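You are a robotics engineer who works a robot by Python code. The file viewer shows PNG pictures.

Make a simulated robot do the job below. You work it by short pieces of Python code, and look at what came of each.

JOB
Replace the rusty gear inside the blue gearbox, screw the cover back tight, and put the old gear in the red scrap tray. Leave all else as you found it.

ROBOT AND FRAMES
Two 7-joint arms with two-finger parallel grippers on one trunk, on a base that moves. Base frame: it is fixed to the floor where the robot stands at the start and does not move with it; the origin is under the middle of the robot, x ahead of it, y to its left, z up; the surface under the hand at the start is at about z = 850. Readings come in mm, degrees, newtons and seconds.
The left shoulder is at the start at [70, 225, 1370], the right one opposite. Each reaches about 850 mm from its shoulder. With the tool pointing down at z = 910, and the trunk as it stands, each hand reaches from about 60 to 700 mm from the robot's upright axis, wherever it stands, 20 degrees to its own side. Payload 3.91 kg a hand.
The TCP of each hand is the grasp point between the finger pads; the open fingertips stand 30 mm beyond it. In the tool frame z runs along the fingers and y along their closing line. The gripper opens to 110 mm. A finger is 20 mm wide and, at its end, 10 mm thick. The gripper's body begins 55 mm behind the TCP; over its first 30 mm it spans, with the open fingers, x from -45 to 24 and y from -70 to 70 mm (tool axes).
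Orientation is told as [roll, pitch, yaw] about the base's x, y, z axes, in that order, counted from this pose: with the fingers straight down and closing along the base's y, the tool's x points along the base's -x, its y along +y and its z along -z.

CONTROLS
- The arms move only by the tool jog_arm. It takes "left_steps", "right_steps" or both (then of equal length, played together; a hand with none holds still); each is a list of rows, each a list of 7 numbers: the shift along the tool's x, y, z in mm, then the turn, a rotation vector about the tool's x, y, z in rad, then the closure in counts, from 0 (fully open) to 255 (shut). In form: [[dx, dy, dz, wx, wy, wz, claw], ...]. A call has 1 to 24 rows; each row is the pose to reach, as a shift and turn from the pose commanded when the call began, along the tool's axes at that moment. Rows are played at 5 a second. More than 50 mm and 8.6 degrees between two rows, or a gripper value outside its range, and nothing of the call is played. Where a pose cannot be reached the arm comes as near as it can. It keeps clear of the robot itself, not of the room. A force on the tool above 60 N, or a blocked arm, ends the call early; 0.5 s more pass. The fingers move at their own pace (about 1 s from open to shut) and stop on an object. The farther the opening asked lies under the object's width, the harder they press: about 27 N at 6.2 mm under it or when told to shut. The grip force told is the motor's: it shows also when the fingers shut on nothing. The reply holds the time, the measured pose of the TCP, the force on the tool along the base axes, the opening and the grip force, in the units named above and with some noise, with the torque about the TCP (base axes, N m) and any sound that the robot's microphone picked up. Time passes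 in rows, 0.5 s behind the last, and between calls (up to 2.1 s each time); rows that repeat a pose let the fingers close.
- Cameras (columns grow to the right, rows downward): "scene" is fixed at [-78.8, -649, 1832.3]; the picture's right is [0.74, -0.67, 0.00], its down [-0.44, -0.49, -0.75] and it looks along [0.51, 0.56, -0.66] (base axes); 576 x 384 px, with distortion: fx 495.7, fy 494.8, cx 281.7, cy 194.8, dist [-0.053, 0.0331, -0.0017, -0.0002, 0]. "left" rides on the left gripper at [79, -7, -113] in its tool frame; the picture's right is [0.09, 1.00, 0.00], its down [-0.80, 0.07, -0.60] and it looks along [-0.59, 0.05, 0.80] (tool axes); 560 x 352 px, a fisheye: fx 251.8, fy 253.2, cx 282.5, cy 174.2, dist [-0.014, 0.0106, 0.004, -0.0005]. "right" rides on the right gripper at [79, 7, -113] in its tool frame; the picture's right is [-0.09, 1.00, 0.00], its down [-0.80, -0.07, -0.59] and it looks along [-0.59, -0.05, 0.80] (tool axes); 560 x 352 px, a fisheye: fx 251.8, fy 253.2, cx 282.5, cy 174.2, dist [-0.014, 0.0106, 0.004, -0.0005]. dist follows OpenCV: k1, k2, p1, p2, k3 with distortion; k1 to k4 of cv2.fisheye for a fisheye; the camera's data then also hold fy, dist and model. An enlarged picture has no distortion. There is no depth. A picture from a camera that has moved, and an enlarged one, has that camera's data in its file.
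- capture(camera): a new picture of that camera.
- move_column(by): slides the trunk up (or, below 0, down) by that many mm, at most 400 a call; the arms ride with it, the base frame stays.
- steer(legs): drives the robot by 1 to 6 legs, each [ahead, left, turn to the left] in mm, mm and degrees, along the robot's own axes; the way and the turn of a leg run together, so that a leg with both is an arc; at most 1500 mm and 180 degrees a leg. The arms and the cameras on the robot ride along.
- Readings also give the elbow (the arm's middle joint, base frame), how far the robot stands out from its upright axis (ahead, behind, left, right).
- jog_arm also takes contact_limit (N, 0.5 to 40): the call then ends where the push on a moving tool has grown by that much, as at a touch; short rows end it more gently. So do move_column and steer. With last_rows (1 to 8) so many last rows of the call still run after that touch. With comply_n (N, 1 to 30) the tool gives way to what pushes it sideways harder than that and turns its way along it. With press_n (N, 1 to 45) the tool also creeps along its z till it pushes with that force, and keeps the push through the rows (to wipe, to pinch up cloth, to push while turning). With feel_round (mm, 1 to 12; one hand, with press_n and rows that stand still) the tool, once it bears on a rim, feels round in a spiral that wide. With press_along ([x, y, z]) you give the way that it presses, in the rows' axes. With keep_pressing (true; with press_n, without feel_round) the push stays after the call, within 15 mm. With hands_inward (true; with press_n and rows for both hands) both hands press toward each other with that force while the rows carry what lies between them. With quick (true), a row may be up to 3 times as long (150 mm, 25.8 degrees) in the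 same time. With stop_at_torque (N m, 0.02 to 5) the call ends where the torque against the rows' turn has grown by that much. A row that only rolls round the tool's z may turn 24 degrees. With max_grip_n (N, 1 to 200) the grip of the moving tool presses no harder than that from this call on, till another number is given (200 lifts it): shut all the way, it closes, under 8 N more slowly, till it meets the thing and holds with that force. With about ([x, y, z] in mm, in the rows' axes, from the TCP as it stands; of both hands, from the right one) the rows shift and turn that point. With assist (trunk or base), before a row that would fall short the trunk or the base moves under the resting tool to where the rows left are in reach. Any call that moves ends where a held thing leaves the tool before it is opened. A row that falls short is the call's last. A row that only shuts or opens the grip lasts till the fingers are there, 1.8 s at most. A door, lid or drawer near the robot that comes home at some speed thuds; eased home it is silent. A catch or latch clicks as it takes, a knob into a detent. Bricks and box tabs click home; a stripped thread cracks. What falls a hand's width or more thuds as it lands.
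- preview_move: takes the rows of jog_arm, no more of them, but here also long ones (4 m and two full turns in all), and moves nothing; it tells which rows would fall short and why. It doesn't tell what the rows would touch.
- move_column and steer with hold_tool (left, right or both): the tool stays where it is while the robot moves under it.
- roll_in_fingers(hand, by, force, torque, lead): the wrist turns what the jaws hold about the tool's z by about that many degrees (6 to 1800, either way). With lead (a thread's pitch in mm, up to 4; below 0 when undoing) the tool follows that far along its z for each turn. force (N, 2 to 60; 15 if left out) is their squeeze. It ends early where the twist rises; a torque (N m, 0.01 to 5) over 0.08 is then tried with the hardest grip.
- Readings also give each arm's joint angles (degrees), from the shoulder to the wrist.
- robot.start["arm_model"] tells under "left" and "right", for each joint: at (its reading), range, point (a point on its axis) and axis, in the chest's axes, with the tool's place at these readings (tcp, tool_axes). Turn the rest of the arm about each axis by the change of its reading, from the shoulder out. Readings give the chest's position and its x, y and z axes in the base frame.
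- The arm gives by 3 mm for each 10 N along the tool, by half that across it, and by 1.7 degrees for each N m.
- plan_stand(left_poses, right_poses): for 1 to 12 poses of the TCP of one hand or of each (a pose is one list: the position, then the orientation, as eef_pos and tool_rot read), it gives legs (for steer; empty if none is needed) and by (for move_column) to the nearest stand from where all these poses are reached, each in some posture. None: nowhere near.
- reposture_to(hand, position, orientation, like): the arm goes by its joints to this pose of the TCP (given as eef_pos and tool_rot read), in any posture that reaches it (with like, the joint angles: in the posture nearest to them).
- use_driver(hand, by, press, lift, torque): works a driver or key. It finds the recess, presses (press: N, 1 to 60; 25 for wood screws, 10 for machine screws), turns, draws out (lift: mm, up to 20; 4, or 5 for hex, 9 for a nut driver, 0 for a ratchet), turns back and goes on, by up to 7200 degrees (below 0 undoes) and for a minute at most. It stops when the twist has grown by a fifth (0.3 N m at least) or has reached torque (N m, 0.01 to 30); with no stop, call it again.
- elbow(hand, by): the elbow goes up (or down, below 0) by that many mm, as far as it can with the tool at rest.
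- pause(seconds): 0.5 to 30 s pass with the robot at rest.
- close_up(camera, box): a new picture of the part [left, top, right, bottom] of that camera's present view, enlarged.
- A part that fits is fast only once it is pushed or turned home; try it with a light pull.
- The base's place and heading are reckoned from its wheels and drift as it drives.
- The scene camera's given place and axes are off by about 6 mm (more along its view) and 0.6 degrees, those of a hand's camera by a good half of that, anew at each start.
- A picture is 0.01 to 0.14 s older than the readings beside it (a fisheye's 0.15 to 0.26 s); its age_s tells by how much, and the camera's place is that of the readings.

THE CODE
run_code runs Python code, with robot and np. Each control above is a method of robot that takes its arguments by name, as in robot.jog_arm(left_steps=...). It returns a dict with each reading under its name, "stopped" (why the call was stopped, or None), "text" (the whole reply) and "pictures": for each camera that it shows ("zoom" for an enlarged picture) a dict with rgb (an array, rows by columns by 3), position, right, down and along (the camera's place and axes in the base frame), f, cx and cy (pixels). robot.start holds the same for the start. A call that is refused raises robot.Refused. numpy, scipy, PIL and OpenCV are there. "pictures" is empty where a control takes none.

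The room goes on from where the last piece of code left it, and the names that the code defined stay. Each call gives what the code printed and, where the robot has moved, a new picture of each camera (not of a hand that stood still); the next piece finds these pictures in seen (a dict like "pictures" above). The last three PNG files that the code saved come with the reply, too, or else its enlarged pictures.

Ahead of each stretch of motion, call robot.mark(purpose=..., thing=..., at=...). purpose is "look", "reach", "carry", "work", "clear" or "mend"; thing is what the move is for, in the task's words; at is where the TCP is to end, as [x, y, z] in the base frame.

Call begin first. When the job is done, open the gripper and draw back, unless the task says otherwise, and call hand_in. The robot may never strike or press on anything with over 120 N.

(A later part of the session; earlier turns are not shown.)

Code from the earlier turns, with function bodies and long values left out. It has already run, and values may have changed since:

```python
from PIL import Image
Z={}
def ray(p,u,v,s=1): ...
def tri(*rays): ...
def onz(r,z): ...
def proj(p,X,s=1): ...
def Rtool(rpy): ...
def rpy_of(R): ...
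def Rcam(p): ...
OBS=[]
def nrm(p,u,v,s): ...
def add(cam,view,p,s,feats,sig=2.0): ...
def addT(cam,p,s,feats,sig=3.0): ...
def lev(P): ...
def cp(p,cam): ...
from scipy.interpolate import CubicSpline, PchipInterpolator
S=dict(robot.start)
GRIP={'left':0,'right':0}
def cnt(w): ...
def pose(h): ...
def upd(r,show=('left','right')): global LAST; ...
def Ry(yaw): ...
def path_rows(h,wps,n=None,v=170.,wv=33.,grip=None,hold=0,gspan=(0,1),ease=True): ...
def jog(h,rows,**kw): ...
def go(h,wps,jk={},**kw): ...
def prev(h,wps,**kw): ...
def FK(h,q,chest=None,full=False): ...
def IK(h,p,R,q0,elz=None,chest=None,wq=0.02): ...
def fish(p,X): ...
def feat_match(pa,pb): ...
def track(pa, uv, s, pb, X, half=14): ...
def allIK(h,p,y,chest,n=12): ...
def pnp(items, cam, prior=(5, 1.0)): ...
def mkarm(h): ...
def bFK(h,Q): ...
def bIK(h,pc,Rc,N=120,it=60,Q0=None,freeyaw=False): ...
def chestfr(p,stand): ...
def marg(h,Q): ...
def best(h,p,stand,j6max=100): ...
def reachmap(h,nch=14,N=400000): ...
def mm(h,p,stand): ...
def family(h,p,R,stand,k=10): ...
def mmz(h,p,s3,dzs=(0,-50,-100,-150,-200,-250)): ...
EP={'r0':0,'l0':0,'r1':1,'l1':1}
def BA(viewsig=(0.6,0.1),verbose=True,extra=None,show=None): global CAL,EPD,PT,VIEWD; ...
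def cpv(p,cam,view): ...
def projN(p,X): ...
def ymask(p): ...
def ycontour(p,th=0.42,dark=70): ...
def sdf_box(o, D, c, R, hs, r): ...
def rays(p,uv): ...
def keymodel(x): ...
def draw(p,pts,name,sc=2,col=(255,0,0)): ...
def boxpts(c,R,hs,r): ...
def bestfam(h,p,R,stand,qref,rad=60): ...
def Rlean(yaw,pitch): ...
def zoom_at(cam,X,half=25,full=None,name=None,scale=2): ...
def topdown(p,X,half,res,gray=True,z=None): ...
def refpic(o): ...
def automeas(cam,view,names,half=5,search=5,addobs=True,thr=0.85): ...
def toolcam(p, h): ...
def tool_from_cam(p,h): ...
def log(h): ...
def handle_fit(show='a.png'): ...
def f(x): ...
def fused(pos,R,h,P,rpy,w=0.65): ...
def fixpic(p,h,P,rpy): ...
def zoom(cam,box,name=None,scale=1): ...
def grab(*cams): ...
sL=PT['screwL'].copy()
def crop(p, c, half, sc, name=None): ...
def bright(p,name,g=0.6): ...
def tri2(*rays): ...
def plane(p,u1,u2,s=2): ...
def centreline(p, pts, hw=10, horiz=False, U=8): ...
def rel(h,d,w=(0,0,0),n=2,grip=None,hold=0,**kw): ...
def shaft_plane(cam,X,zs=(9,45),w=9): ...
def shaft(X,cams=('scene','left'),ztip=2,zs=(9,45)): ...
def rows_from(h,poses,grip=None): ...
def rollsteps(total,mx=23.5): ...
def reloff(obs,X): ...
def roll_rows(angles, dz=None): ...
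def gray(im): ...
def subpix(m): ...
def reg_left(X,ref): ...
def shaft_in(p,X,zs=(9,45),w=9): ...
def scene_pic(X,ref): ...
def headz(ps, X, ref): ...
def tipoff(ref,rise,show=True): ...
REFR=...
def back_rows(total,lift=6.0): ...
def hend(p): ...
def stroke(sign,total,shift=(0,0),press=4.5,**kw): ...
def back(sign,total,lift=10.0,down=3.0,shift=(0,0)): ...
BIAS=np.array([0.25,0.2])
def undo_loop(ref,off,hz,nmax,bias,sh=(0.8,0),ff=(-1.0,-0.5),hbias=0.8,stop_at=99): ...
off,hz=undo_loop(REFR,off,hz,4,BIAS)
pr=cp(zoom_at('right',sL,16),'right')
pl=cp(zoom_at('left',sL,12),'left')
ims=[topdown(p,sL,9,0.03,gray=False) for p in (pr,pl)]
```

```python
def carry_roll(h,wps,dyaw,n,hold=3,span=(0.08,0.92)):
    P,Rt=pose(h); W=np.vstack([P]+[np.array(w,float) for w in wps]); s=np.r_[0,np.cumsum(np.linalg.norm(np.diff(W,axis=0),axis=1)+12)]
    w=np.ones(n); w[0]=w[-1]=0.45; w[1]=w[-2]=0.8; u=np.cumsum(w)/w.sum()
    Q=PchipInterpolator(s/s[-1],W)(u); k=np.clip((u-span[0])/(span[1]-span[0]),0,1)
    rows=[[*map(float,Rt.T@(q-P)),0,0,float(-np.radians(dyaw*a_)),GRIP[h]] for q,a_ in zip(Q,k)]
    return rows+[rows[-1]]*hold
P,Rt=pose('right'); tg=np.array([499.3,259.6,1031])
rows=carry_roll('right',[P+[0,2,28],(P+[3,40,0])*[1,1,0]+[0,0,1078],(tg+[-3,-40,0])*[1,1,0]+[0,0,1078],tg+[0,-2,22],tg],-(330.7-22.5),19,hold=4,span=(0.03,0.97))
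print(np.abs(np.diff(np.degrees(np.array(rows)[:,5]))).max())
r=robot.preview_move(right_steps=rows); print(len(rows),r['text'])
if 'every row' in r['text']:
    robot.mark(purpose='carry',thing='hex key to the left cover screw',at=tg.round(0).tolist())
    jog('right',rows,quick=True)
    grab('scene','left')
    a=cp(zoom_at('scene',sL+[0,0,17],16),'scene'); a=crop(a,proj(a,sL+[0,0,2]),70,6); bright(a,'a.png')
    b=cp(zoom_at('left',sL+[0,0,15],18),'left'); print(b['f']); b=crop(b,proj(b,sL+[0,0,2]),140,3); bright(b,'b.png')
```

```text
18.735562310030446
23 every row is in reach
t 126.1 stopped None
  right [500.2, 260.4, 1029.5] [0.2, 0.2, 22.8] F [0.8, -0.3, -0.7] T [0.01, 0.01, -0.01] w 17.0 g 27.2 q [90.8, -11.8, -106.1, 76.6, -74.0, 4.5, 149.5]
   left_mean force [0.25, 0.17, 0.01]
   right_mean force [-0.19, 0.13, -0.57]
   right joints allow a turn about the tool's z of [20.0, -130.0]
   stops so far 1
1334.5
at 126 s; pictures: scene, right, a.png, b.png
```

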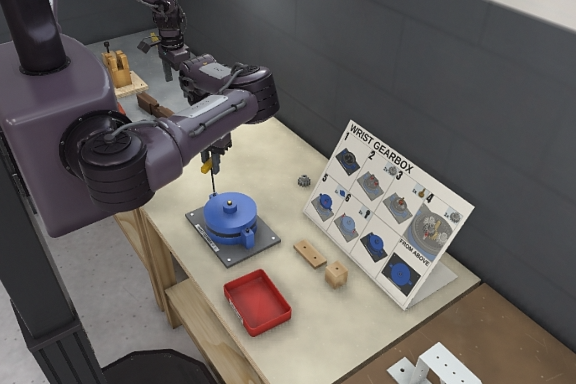

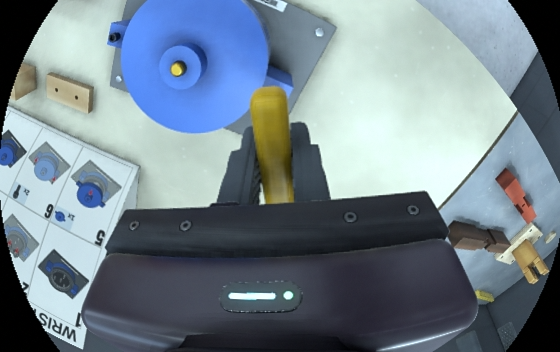

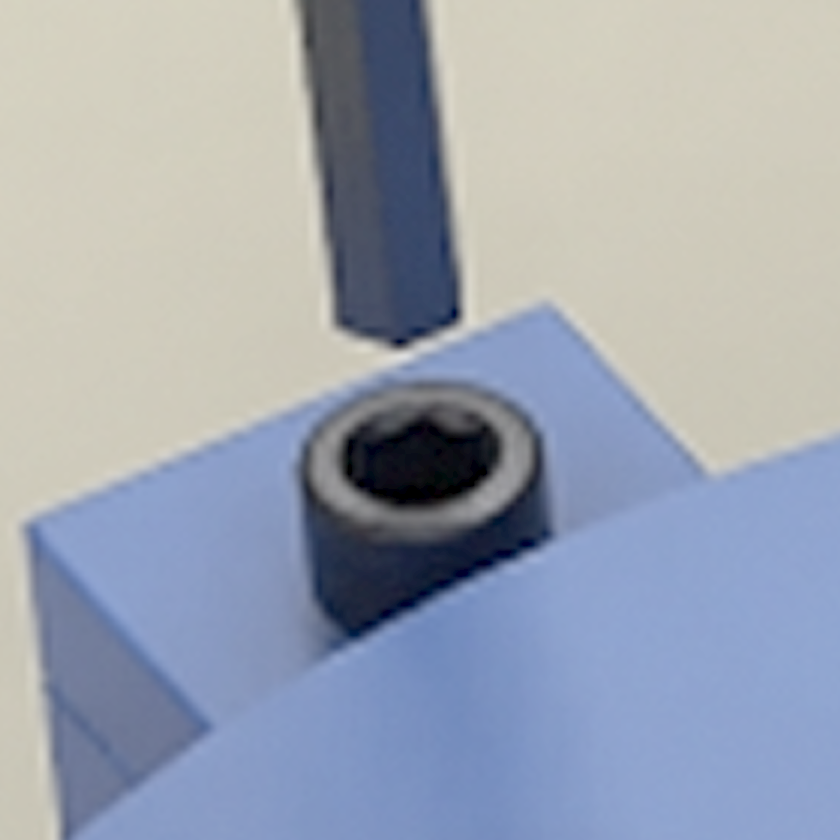

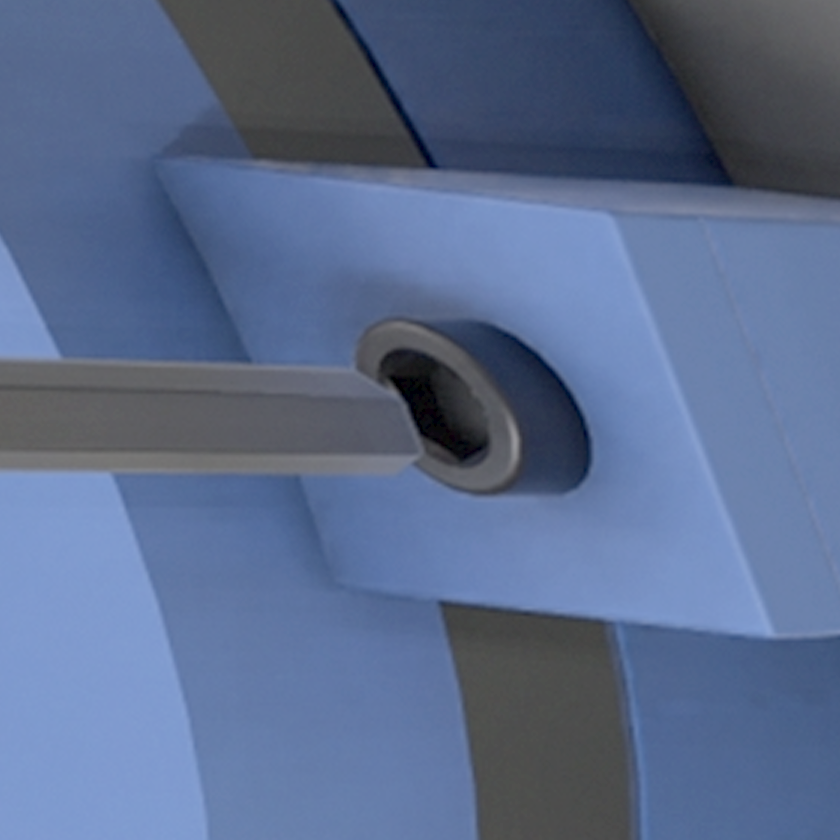

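```python
d=reloff([(a,(397,298),(423,462)),(b,(375,420),(436,406))],sL)
REFL=dict(X=sL.copy(),img=b,corners=[(612,214),(770,636)],head=np.array([436,406.]),sshift=(np.array([423,462])-proj(a,sL))/a['f'],k=4,half=18)
off,hz=tipoff(REFL,0,show=True)
for tot in (120,180,240,300):
    rows=roll_rows(rollsteps(tot,22.5))
    for r_ in rows: r_[2]=9
    print(tot,robot.preview_move(right_steps=rows)['text'])
print(S['left_eef_pos'],S['left_elbow'],S['right_elbow'])
```

```text
tip-head [0.69 1.56 7.13] res [ 0.05 -0.02  0.03 -0.08]
  tip xy [1.12 2.21] per cam [0.24 1.07] lean [-0.025 -0.024] [(0.96, 5.0), (0.83, 5.5)] head rise (0.55, 142)
120 every row is in reach
180 every row is in reach
240 every row is in reach
300 every row is in reach
[589.4, 535.5, 1136.7] [325.9, 611.5, 1518.9] [425.0, -11.8, 1371.3]
at 126 s; pictures: scene, a.png
```

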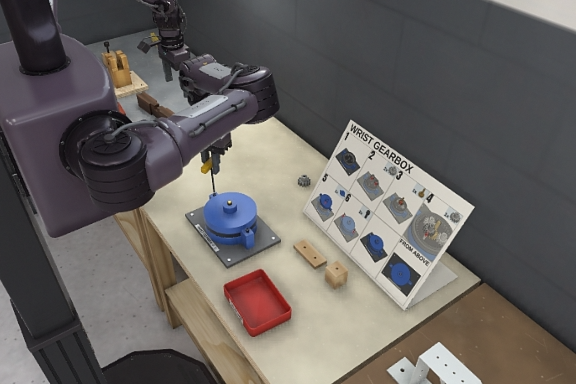

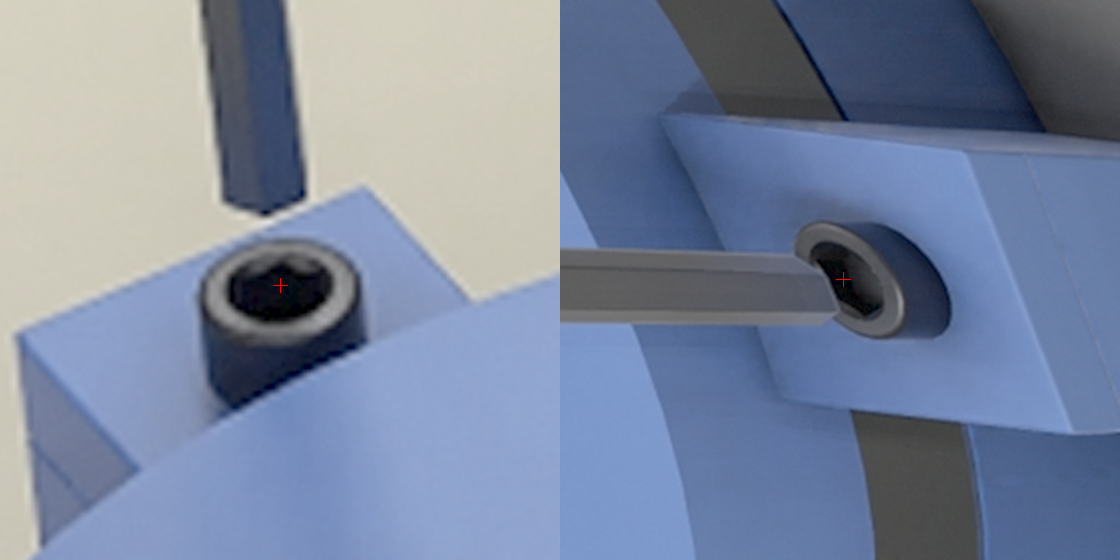

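```python
robot.mark(purpose='work',thing='left cover screw',at=[499,259,1020])
rel('right',[-0.75,-1.7,-5.6],n=2,hold=1)
r=jog('right',roll_rows([0,0,0,1,2,3,3]),press_n=6)
off,hz=tipoff(REFL,0)
```

```text
t 126.7 stopped None
  right [498.8, 257.8, 1023.8] [0.2, 0.1, 22.8] F [0.2, -0.3, -0.2] T [0.01, 0.03, -0.01] w 17.0 g 27.1 q [90.3, -11.4, -106.5, 77.0, -73.6, 3.9, 149.5]
   right joints allow a turn about the tool's z of [20.0, -130.0]
   stops so far 1
t 128.3 stopped None
  right [498.9, 256.3, 1023.6] [0.3, 0.3, 25.5] F [0.5, -0.1, 5.8] T [-0.03, 0.04, 0.02] w 17.0 g 27.1 q [90.3, -11.7, -106.9, 76.6, -73.3, 4.4, 146.7]
   right joints allow a turn about the tool's z of [30.0, -130.0]
   stops so far 1
  tip xy [-0.77  0.05] per cam [ 0.67 -0.77] lean [-0.027 -0.035] [(0.96, 5.0), (0.79, 5.5)] head rise (0.5, 122)
at 128 s; pictures: scene, right, a.png
```

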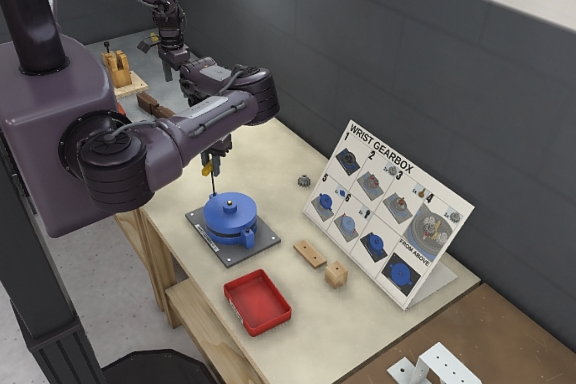

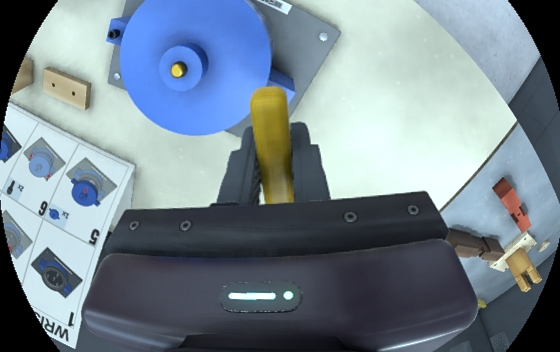

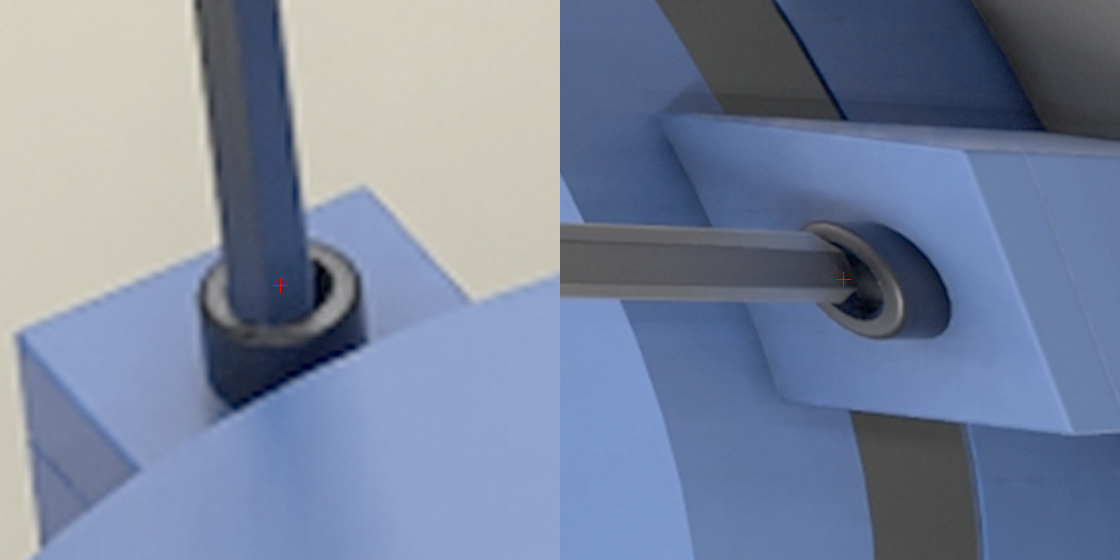

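```python
ps=scene_pic(sL,REFL); pl=reg_left(sL,REFL)
ia=crop(ps,proj(ps,sL+[0,0,1]),70,4); ib=crop(pl,proj(pl,sL+[0,0,1]),140,2)
d=reloff([(ia,(268,304),proj(ia,sL)),(ib,(824-560,268),proj(ib,sL))],sL)
P,Rt=pose('right'); v=Rt.T@np.r_[-d[:2]*1.15,0]
rows=roll_rows([0,-1,-2,-3,-2,-1,0,0])
for i,r_ in enumerate(rows): k=min(1,(i+1)/3); r_[0:2]=[float(v[0]*k),float(v[1]*k)]
r=jog('right',rows,press_n=2.5)
off,hz=tipoff(REFL,0)
```

```text
tip-head [-1.34 -0.92  0.57] res [ 0.18 -0.09  0.1  -0.29]
t 130.1 stopped None
  right [499.9, 258.9, 1019.8] [0.0, 0.0, 25.5] F [-0.3, 0.2, 1.6] T [0.06, 0.07, 0.0] w 17.0 g 27.3 q [89.9, -12.0, -107.2, 76.3, -73.2, 3.6, 146.8]
   right joints allow a turn about the tool's z of [30.0, -120.0]
   stops so far 1
  tip xy [-0.09  0.05] per cam [ 0.1  -0.09] lean [-0.012  0.007] [(0.96, 5.0), (0.81, 5.6)] head rise (0.55, 139)
at 130 s; pictures: scene, right, a.png
```

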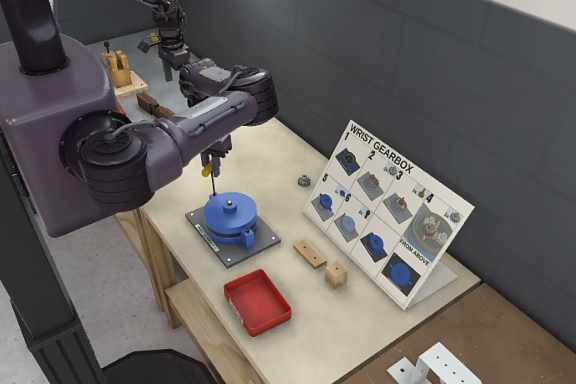

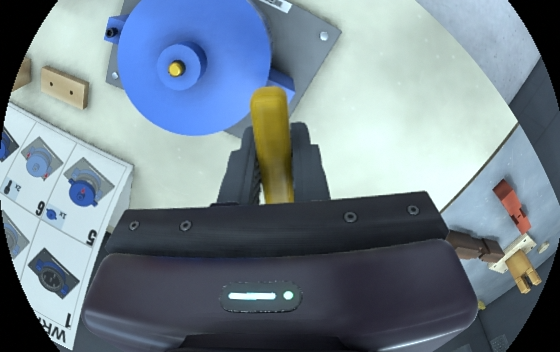

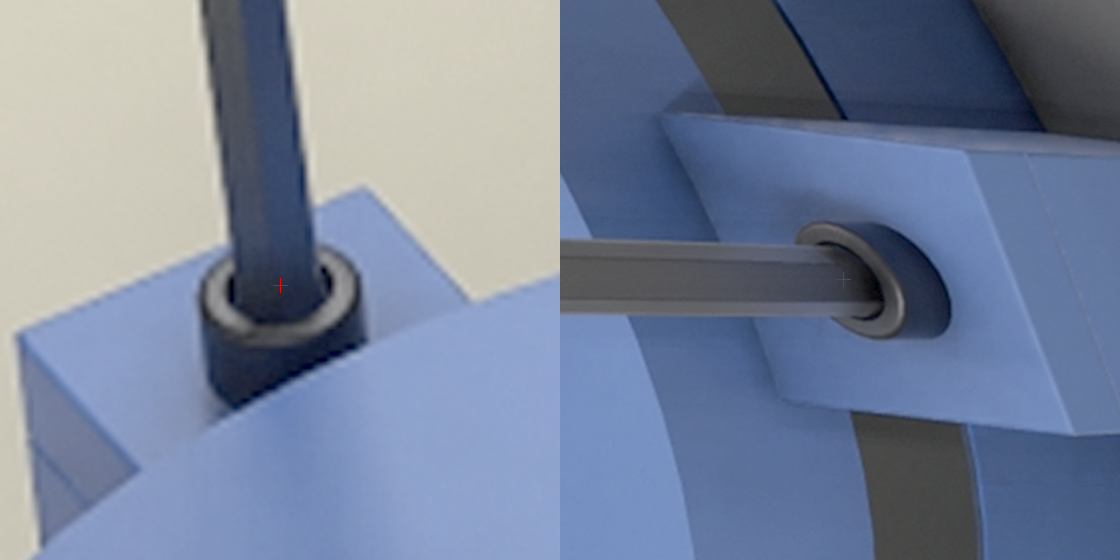

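```python
TOT=0
for k in range(4):
    r=jog('right',roll_rows([3,6,9]),press_n=8,stop_at_torque=2.0); TOT+=9
    if r['stopped']: break
pn=zoom('right',[200,60,350,210],'b.png')
off,hz=tipoff(REFL,0)
```

```text
t 131.1 stopped None
  right [500.6, 258.7, 1019.3] [0.4, 0.4, 34.3] F [-1.4, -0.2, 7.2] T [-0.02, 0.14, 0.0] w 17.0 g 26.9 q [90.6, -12.5, -108.2, 75.5, -72.3, 5.6, 137.8]
   right joints allow a turn about the tool's z of [40.0, -110.0]
   stops so far 1
t 132.0 stopped None
  right [499.3, 257.9, 1019.6] [0.4, 0.0, 43.2] F [-0.5, 0.2, 7.4] T [0.01, 0.11, -0.02] w 17.0 g 27.7 q [91.6, -12.3, -109.2, 76.8, -70.8, 6.1, 129.9]
   right joints allow a turn about the tool's z of [50.0, -110.0]
   stops so far 1
t 133.0 stopped None
  right [499.2, 257.9, 1019.6] [0.4, -0.2, 52.4] F [-0.1, -0.1, 6.7] T [0.0, 0.11, -0.01] w 17.0 g 26.7 q [92.6, -12.5, -110.3, 77.2, -69.7, 7.0, 121.5]
   right joints allow a turn about the tool's z of [60.0, -100.0]
   stops so far 1
t 134.1 stopped None
  right [499.7, 258.4, 1019.6] [0.4, 0.2, 61.7] F [-1.2, -0.8, 6.1] T [-0.1, 0.1, -0.04] w 17.0 g 26.4 q [93.6, -13.3, -111.5, 76.9, -68.7, 8.7, 112.8]
   right joints allow a turn about the tool's z of [70.0, -90.0]
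   stops so far 1
  tip xy [-0.03  0.01] per cam [ 0.03 -0.03] lean [-0.007 -0.025] [(0.94, 5.6), (0.92, 5.0)] head rise (0.6, 136)
at 134 s; pictures: scene, right, b.png, a.png
```

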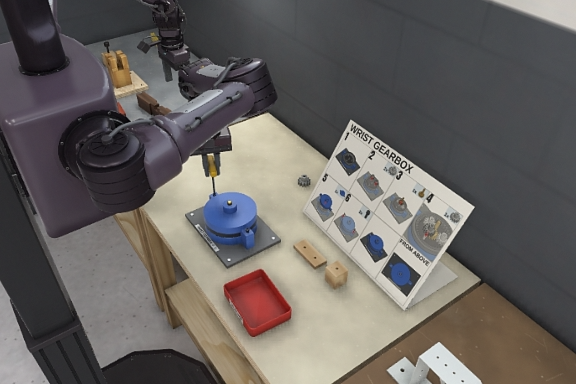

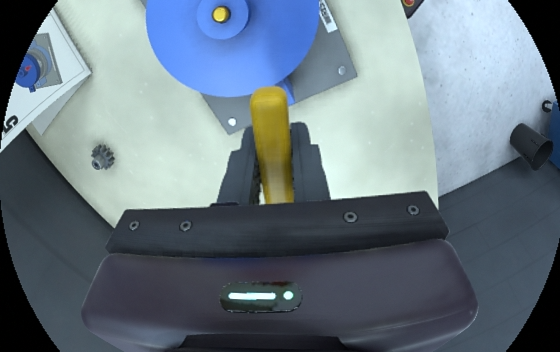

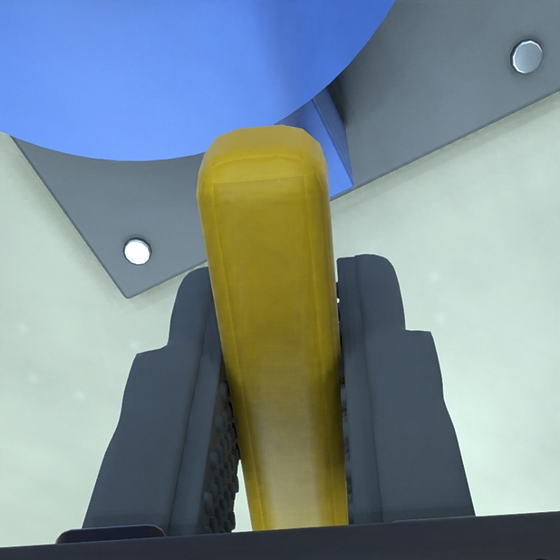

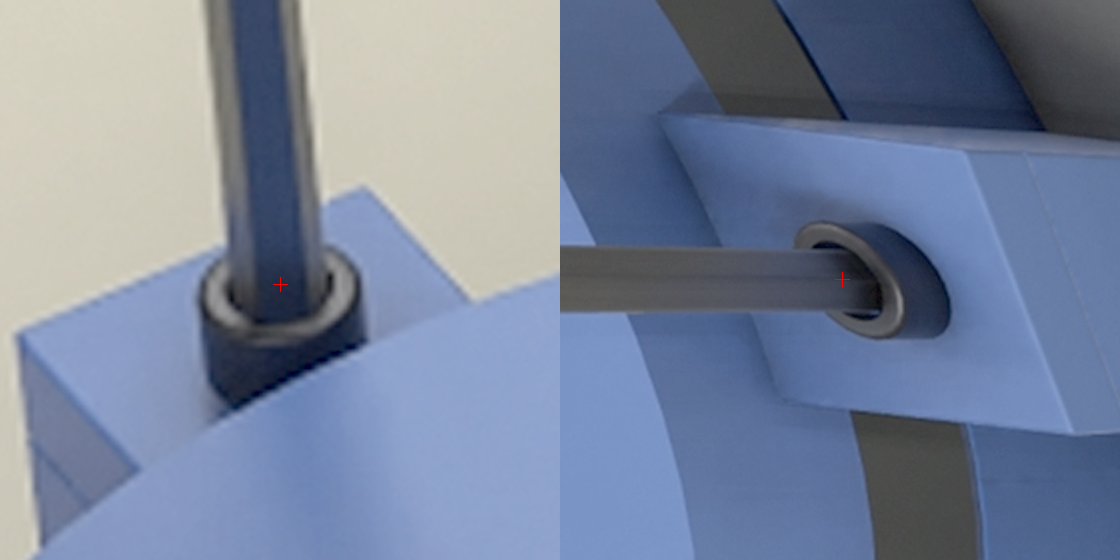

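```python
ang=list(rollsteps(264,22.5)); ang+=[ang[-1]]
r=jog('right',roll_rows(ang),press_n=4.5)
off,hz=tipoff(REFL,0.8,show=False)
if not r['stopped'] and hz>1.1:
    back(1,303,lift=11,down=3); off,hz=tipoff(REFL,0.8)
```

```text
t 137.6 stopped None
  right [499.4, 258.2, 1020.4] [-0.2, 0.4, -34.2] F [-0.2, -0.3, 4.7] T [-0.06, 0.1, 0.01] w 17.0 g 27.0 q [109.1, -21.0, -129.0, 82.2, -45.9, 23.4, -136.1]
   right joints allow a turn about the tool's z of [330.0, 0.0]
   stops so far 1
  tip xy [0.38 0.92] per cam [0.18 0.35] lean [-0.022 -0.009] [(0.96, 5.0), (0.86, 5.5)] head rise (1.3, 140)
t 141.7 stopped None
  right [500.9, 259.1, 1026.8] [0.2, 0.2, 22.6] F [-0.1, 0.6, -0.5] T [0.03, 0.03, 0.04] w 17.0 g 27.1 q [89.6, -11.8, -105.8, 76.1, -74.4, 3.4, 149.1]
   left_mean force [0.05, -0.18, 0.38]
   right_mean force [-0.22, 0.16, -0.8]
   right joints allow a turn about the tool's z of [20.0, -130.0]
   stops so far 1
  tip xy [0.02 1.1 ] per cam [ 0.57 -0.  ] lean [-0.014 -0.007] [(0.95, 5.1), (0.8, 5.7)] head rise (1.35, 138)
at 142 s; pictures: scene, right, a.png
```

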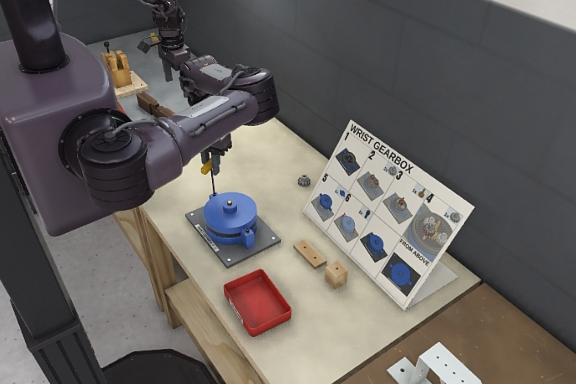

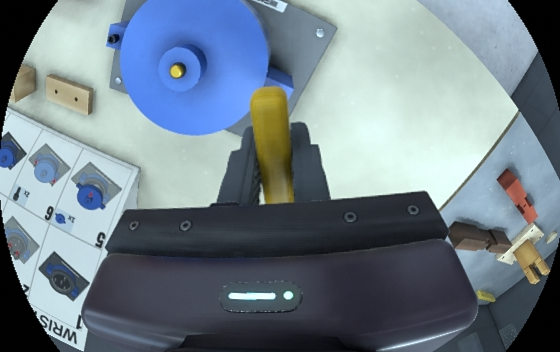

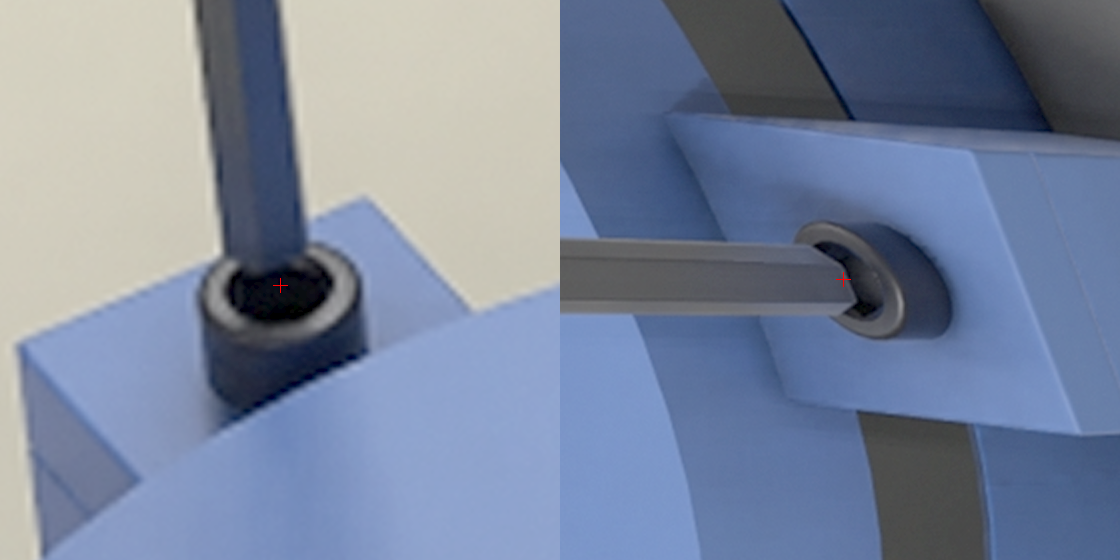

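```python
_back=back
def back(sign,total,lift=11.0,down=3.0,shift=(0,0)): return _back(sign,total,lift,down,shift)
off,hz=undo_loop(REFL,off,hz,4,np.array([0.,0.2]),sh=(0,0.3),ff=(0,-0.8),hbias=0.55)
```

```text
t 142.2 stopped None
  right [500.2, 257.7, 1028.2] [0.2, 0.2, 22.7] F [0.3, -0.1, 0.3] T [0.06, -0.02, 0.02] w 17.0 g 27.3 q [89.6, -11.6, -105.9, 76.1, -74.3, 3.4, 149.0]
   right joints allow a turn about the tool's z of [30.0, -130.0]
   stops so far 1
t 146.7 stopped None
  right [500.5, 258.2, 1021.0] [0.1, 0.3, -34.3] F [-1.1, 0.2, 5.4] T [0.03, 0.11, 0.02] w 17.0 g 27.3 q [109.0, -20.2, -128.2, 82.7, -46.6, 22.9, -136.6]
   right joints allow a turn about the tool's z of [330.0, 0.0]
   stops so far 1
  tip xy [0.31 0.79] per cam [0.17 0.29] lean [-0.02  -0.009] [(0.96, 5.0), (0.84, 5.5)] head rise (2.2, 141)
t 150.8 stopped None
  right [501.8, 257.6, 1027.0] [0.2, 0.1, 22.8] F [0.1, 0.2, -0.2] T [0.0, 0.02, 0.0] w 17.0 g 27.2 q [89.5, -11.5, -105.7, 76.1, -74.5, 3.2, 148.7]
   left_mean force [0.04, 0.03, 0.05]
   right_mean force [-0.14, -0.17, -0.32]
   right joints allow a turn about the tool's z of [20.0, -140.0]
   stops so far 1
  tip xy [1.42 0.29] per cam [-1.04  1.42] lean [-0.021 -0.021] [(0.98, 5.0), (0.84, 5.5)] head rise (2.2, 129)
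t 151.3 stopped None
  right [498.4, 257.2, 1028.1] [0.2, 0.0, 22.9] F [-0.3, 0.5, -0.4] T [0.0, 0.0, -0.02] w 17.0 g 26.7 q [89.5, -11.4, -105.5, 76.7, -74.6, 3.0, 149.1]
   right joints allow a turn about the tool's z of [20.0, -140.0]
   stops so far 1
t 156.1 stopped None
  right [499.3, 257.6, 1022.6] [-0.1, -0.1, -34.2] F [1.4, -1.3, 3.3] T [-0.01, -0.09, 0.0] w 17.3 g 26.7 q [109.5, -20.8, -128.6, 82.9, -46.2, 22.9, -135.9]
   right joints allow a turn about the tool's z of [330.0, 0.0]
   stops so far 1
  tip xy [-0.21 -0.02] per cam [ 0.16 -0.2 ] lean [-0.01   0.015] [(0.96, 5.0), (0.86, 5.6)] head rise (2.95, 137)
t 160.1 stopped None
  right [498.5, 256.9, 1027.7] [0.1, 0.1, 22.7] F [0.8, 0.0, -0.6] T [0.0, 0.02, -0.01] w 17.3 g 26.9 q [90.0, -11.5, -106.0, 77.0, -74.3, 3.4, 149.6]
   left_mean force [-0.31, -0.11, -0.02]
   right_mean force [0.16, 0.17, -0.8]
   right joints allow a turn about the tool's z of [20.0, -130.0]
   stops so far 1
  tip xy [-1.55  0.17] per cam [ 1.4  -1.55] lean [-0.019 -0.022] [(0.96, 5.1), (0.84, 5.5)] head rise (2.95, 132)
t 160.6 stopped None
  right [499.8, 257.0, 1027.1] [0.1, 0.1, 22.7] F [0.0, -0.2, -1.1] T [-0.01, 0.04, 0.03] w 17.3 g 27.1 q [90.0, -11.5, -106.0, 76.7, -74.3, 3.6, 149.3]
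   right joints allow a turn about the tool's z of [20.0, -130.0]
   stops so far 1
t 165.1 stopped None
  right [500.1, 257.6, 1022.9] [0.3, 0.4, -34.5] F [0.1, -0.5, 5.3] T [0.13, 0.04, 0.01] w 17.3 g 27.3 q [109.2, -19.6, -127.6, 83.2, -46.9, 22.6, -136.6]
   right joints allow a turn about the tool's z of [330.0, 0.0]
   stops so far 1
  tip xy [0.28 0.75] per cam [0.17 0.26] lean [-0.016 -0.011] [(0.96, 5.0), (0.82, 5.5)] head rise (3.8, 137)
t 169.2 stopped None
  right [500.2, 257.7, 1029.5] [0.3, 0.1, 22.8] F [-0.3, 0.5, -0.9] T [-0.01, -0.01, 0.06] w 17.5 g 27.3 q [91.1, -11.8, -107.4, 77.0, -72.8, 4.9, 149.8]
   left_mean force [0.46, -0.01, -0.64]
   right_mean force [-0.09, 0.29, -0.43]
   right joints allow a turn about the tool's z of [20.0, -120.0]
   stops so far 1
  tip xy [ 0.7  -0.56] per cam [-0.89  0.72] lean [-0.021 -0.021] [(0.98, 5.0), (0.76, 5.5)] head rise (3.85, 138)
t 169.9 stopped None
  right [500.0, 259.0, 1030.0] [0.2, 0.1, 22.4] F [0.1, 0.9, 0.0] T [0.0, -0.02, 0.04] w 17.5 g 27.2 q [91.0, -12.0, -107.2, 76.7, -73.0, 4.9, 150.3]
   right joints allow a turn about the tool's z of [20.0, -120.0]
   stops so far 1
t 174.6 stopped None
  right [499.6, 258.4, 1022.4] [0.3, 0.1, -34.3] F [-0.6, 0.2, 6.4] T [0.04, 0.03, 0.0] w 17.5 g 26.9 q [109.7, -20.5, -128.6, 83.1, -45.7, 23.0, -135.7]
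   right joints allow a turn about the tool's z of [330.0, 0.0]
   stops so far 1
  tip xy [0.   1.06] per cam [ 0.57 -0.02] lean [-0.022 -0.013] [(0.95, 5.0), (0.88, 5.6)] head rise (10.1, 52)
t 178.7 stopped None
  right [498.3, 256.5, 1028.8] [0.1, 0.3, 22.7] F [-0.5, 0.3, -0.7] T [-0.01, -0.05, -0.03] w 17.5 g 26.9 q [89.1, -11.3, -105.5, 76.4, -74.7, 2.7, 149.0]
   left_mean force [0.08, -0.09, -0.19]
   right_mean force [-0.06, 0.2, -0.49]
   right joints allow a turn about the tool's z of [20.0, -140.0]
   stops so far 1
  tip xy [-0.96 -0.59] per cam [ 0.5  -0.95] lean [-0.019 -0.022] [(0.96, 5.1), (0.86, 5.5)] head rise (4.3, 88)
at 179 s; pictures: scene, a.png
```

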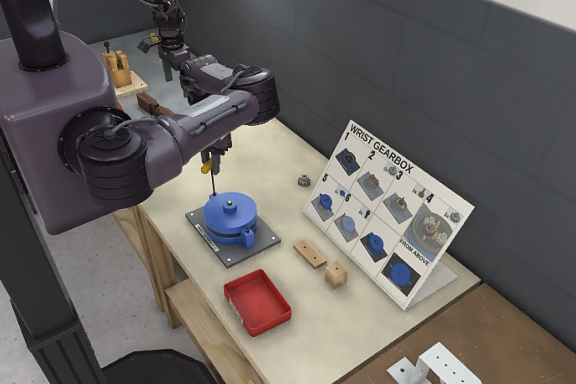

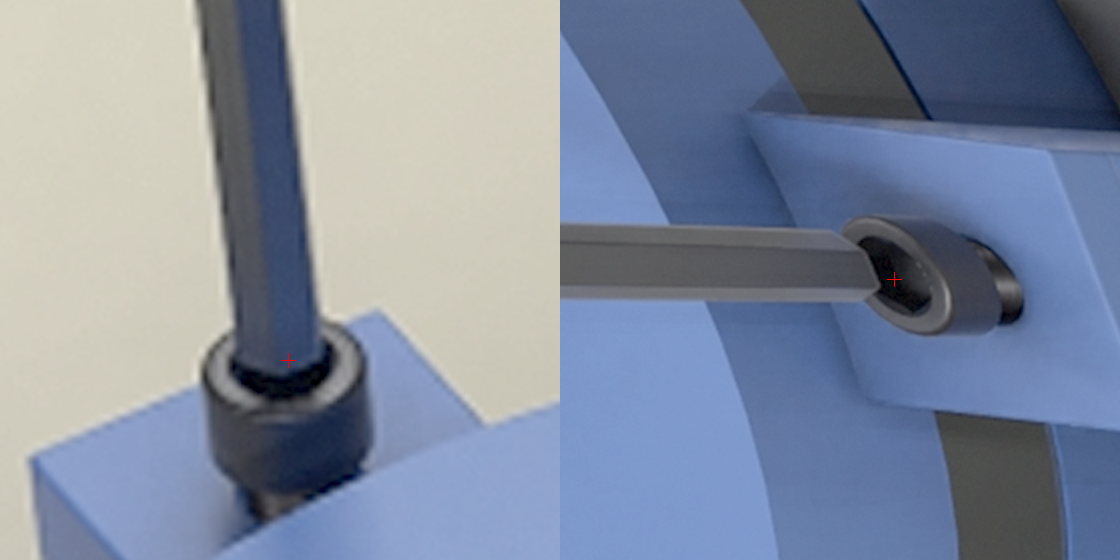

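```python
grab('left'); pl=cp(zoom('left',[200,0,420,215],'a.png',2),'left')
qa=np.array(S['left_joint angles'])
for tgt,y,qg in [((492,200,1040),-97,[104,20,-123,109,-59,4,89])]:
    qb,e,el=IK('left',np.array(tgt,float),y,np.array(qg,float)); print(qb,e,el)
    for a_ in np.linspace(0,1,11):
        P,R,pts=FK('left',qa+(qb-qa)*a_,None,True); print(round(a_,1),P.round(0),'z',R[:,2].round(2),'tip',(P+30*R[:,2]).round(0),'el',pts[3].round(0))
```

```text
[ 105.8   20.7 -123.   110.9  -59.6    4.5   86.7] 0.0 [ 471.  448. 1447.]
0.0 [ 586.  534. 1138.] z [ 0. -0. -1.] tip [ 586.  534. 1108.] el [ 329.  613. 1520.]
0.1 [ 559.  584. 1127.] z [ 0.05 -0.08 -1.  ] tip [ 560.  581. 1097.] el [ 278.  650. 1497.]
0.2 [ 534.  586. 1093.] z [ 0.07 -0.21 -0.98] tip [ 536.  579. 1064.] el [ 244.  675. 1453.]
0.3 [ 522.  542. 1054.] z [ 0.07 -0.36 -0.93] tip [ 524.  532. 1026.] el [ 234.  686. 1398.]
0.4 [ 521.  465. 1026.] z [ 0.04 -0.49 -0.87] tip [ 522.  450. 1000.] el [ 248.  682. 1345.]
0.5 [ 521.  371. 1018.] z [-0.03 -0.59 -0.81] tip [520. 354. 994.] el [ 284.  663. 1305.]
0.6 [ 512.  280. 1025.] z [-0.12 -0.62 -0.78] tip [ 508.  261. 1002.] el [ 334.  633. 1287.]
0.7 [ 492.  209. 1037.] z [-0.21 -0.57 -0.8 ] tip [ 486.  192. 1013.] el [ 388.  594. 1295.]
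0.8 [ 472.  169. 1042.] z [-0.24 -0.43 -0.87] tip [ 465.  156. 1015.] el [ 434.  548. 1328.]
0.9 [ 467.  167. 1039.] z [-0.17 -0.24 -0.96] tip [ 462.  160. 1010.] el [ 464.  498. 1381.]
1.0 [ 492.  200. 1040.] z [ 0.  0. -1.] tip [ 492.  200. 1010.] el [ 471.  448. 1447.]
at 179 s; pictures: a.png
```

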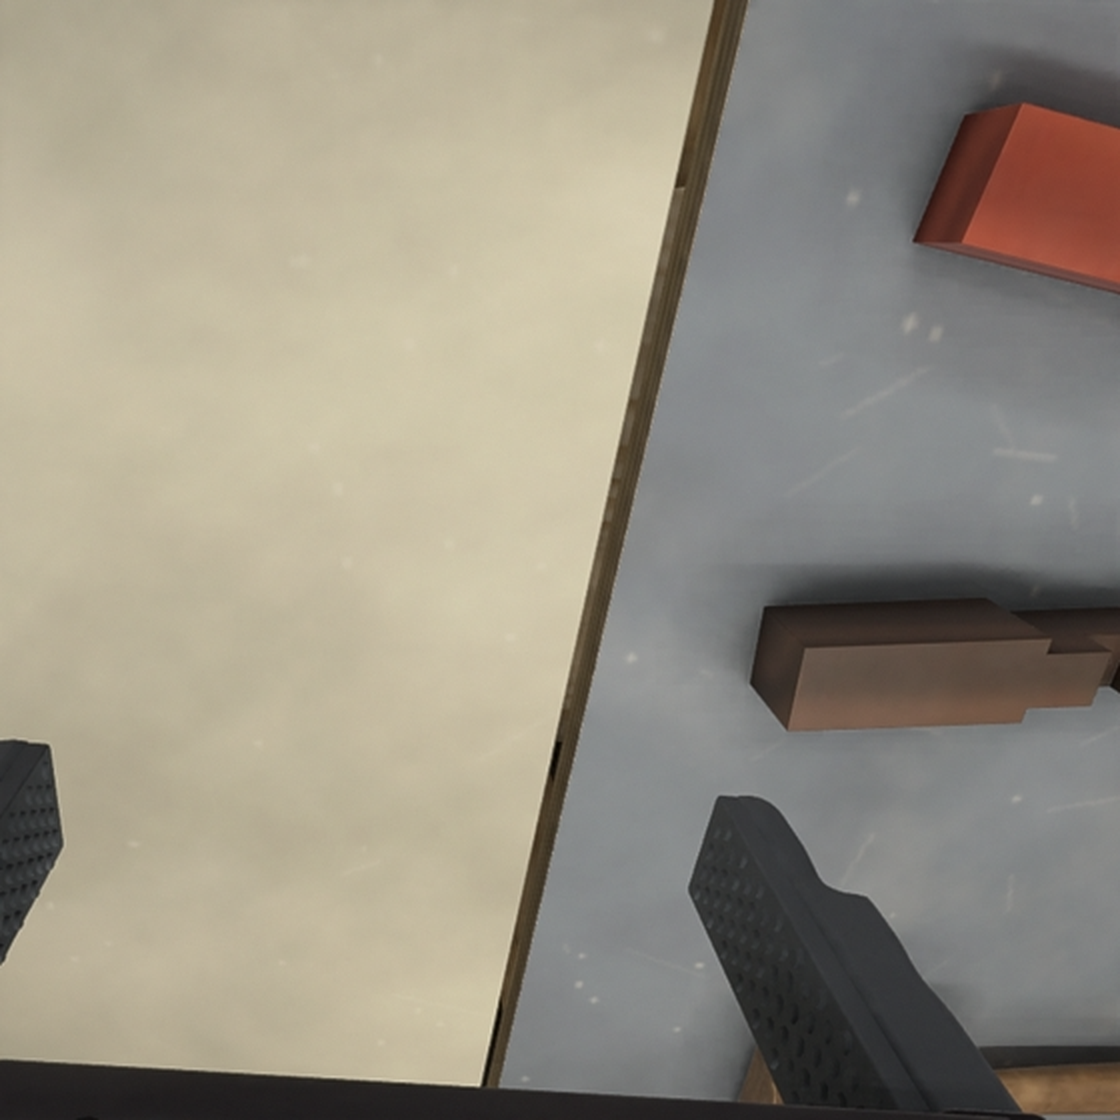

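```python
print(onz(ray(pl,712,0,2),850),onz(ray(pl,483,1085,2),850))
P,Rt=pose('right'); PARKR=np.array([600,-20,1078.])
rows=path_rows('right',[(P+[0,0,25],23),(P+[14,-28,52],23),(PARKR,23)],v=190)
r=robot.preview_move(right_steps=rows); print(len(rows),r['text'])
if 'every row' in r['text']:
    robot.mark(purpose='clear',thing='hex key, away from the cover',at=PARKR.tolist())
    r=jog('right',rows)
    if not r['stopped']:
        robot.mark(purpose='reach',thing='gearbox cover',at=[489,171,958])
        r=upd(robot.reposture_to(hand='left',position=[490,185,1035],orientation=[0,0,-97.4],like=[105,19,-123,110,-59.6,4.5,87]))
        print(r['chest position'])
```

```text
[454.  638.2 850. ] [912.4 580.4 850. ]
11 every row is in reach
t 181.4 stopped None
  right [600.0, -19.2, 1078.9] [0.1, 0.1, 22.7] F [0.2, 0.9, -0.4] T [0.0, 0.05, -0.01] w 17.5 g 27.1 q [105.3, 25.2, -118.8, 87.1, -68.3, 14.8, 121.9]
   right joints allow a turn about the tool's z of [50.0, -310.0]
   stops so far 1
t 187.0 stopped None
  left [489.9, 185.0, 1033.8] [-0.4, 0.0, -97.3] F [0.2, -0.1, 0.1] T [0.03, 0.01, -0.02] w 110.1 g 0.0 q [103.2, 19.6, -119.4, 110.0, -62.6, 3.6, 87.3]
  right [599.4, -21.6, 1078.6] [0.1, 0.1, 22.7] F [0.7, -0.4, -0.7] T [0.02, 0.02, 0.0] w 17.5 g 27.2 q [105.4, 25.2, -118.8, 87.2, -68.4, 14.8, 122.0]
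   stops so far 1
[93.3, 172.8, 1374.6]
at 187 s; pictures: scene, right, left
```

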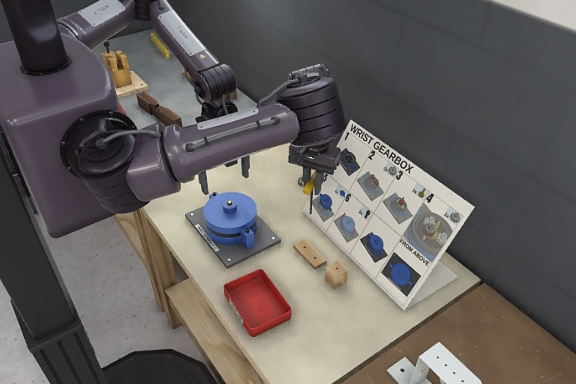

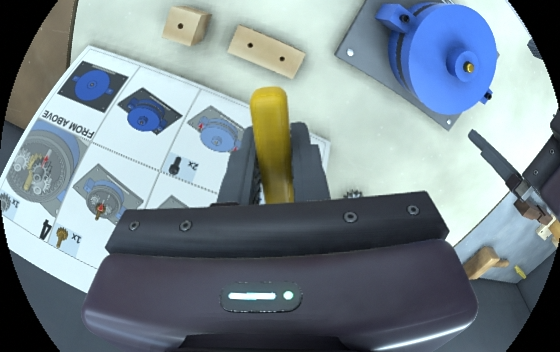

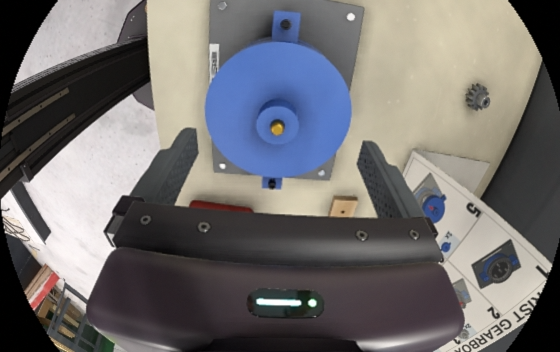

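```python
grab('left','right','scene')
OBS[:]=[o for o in OBS if not(o['name'] in('rvFR','rvFL') and o['view'] not in ('r0','l1'))]
EP.update(l7=2,r7=2)
Z['l7']=zoom('left',[195,0,375,195],'a.png',2)
Z['r7']=zoom('right',[370,0,510,135],'b.png',2)
automeas('left','l7',['rvNL','rvNR','lab2','lab3','shaft','gear','h2','bNL','bFL'],thr=0.9)
automeas('right','r7',['h1','h2','bNR','bNL','bFR','bFL','khole','kNL','shaft'],thr=0.9)
```

```text
l7 {'rvNR': (0.87, [-2.8, 0.1]), 'lab2': (0.87, [-2.8, -0.3]), 'lab3': (0.99, [-3.3, -0.1]), 'shaft': (0.82, [-2.9, 0.2]), 'gear': (0.91, [-5.0, 1.0]), 'h2': (0.99, [-3.2, 1.0]), 'bNL': (0.95, [-3.2, 0.8]), 'bFL': (0.97, [-3.5, 0.9])}
r7 {'h1': (0.98, [-1.4, 0.0]), 'h2': (0.98, [-1.3, 0.0]), 'bNR': (0.51, [2.8, 2.2]), 'bNL': (0.55, [0.1, -0.6]), 'bFR': (0.88, [-1.9, 0.0]), 'bFL': (0.77, [5.0, 5.0]), 'khole': (0.79, [-1.3, 0.0]), 'kNL': (0.82, [-2.9, -1.0]), 'shaft': (0.62, [-2.2, -3.8])}
at 187 s; pictures: a.png, b.png
```

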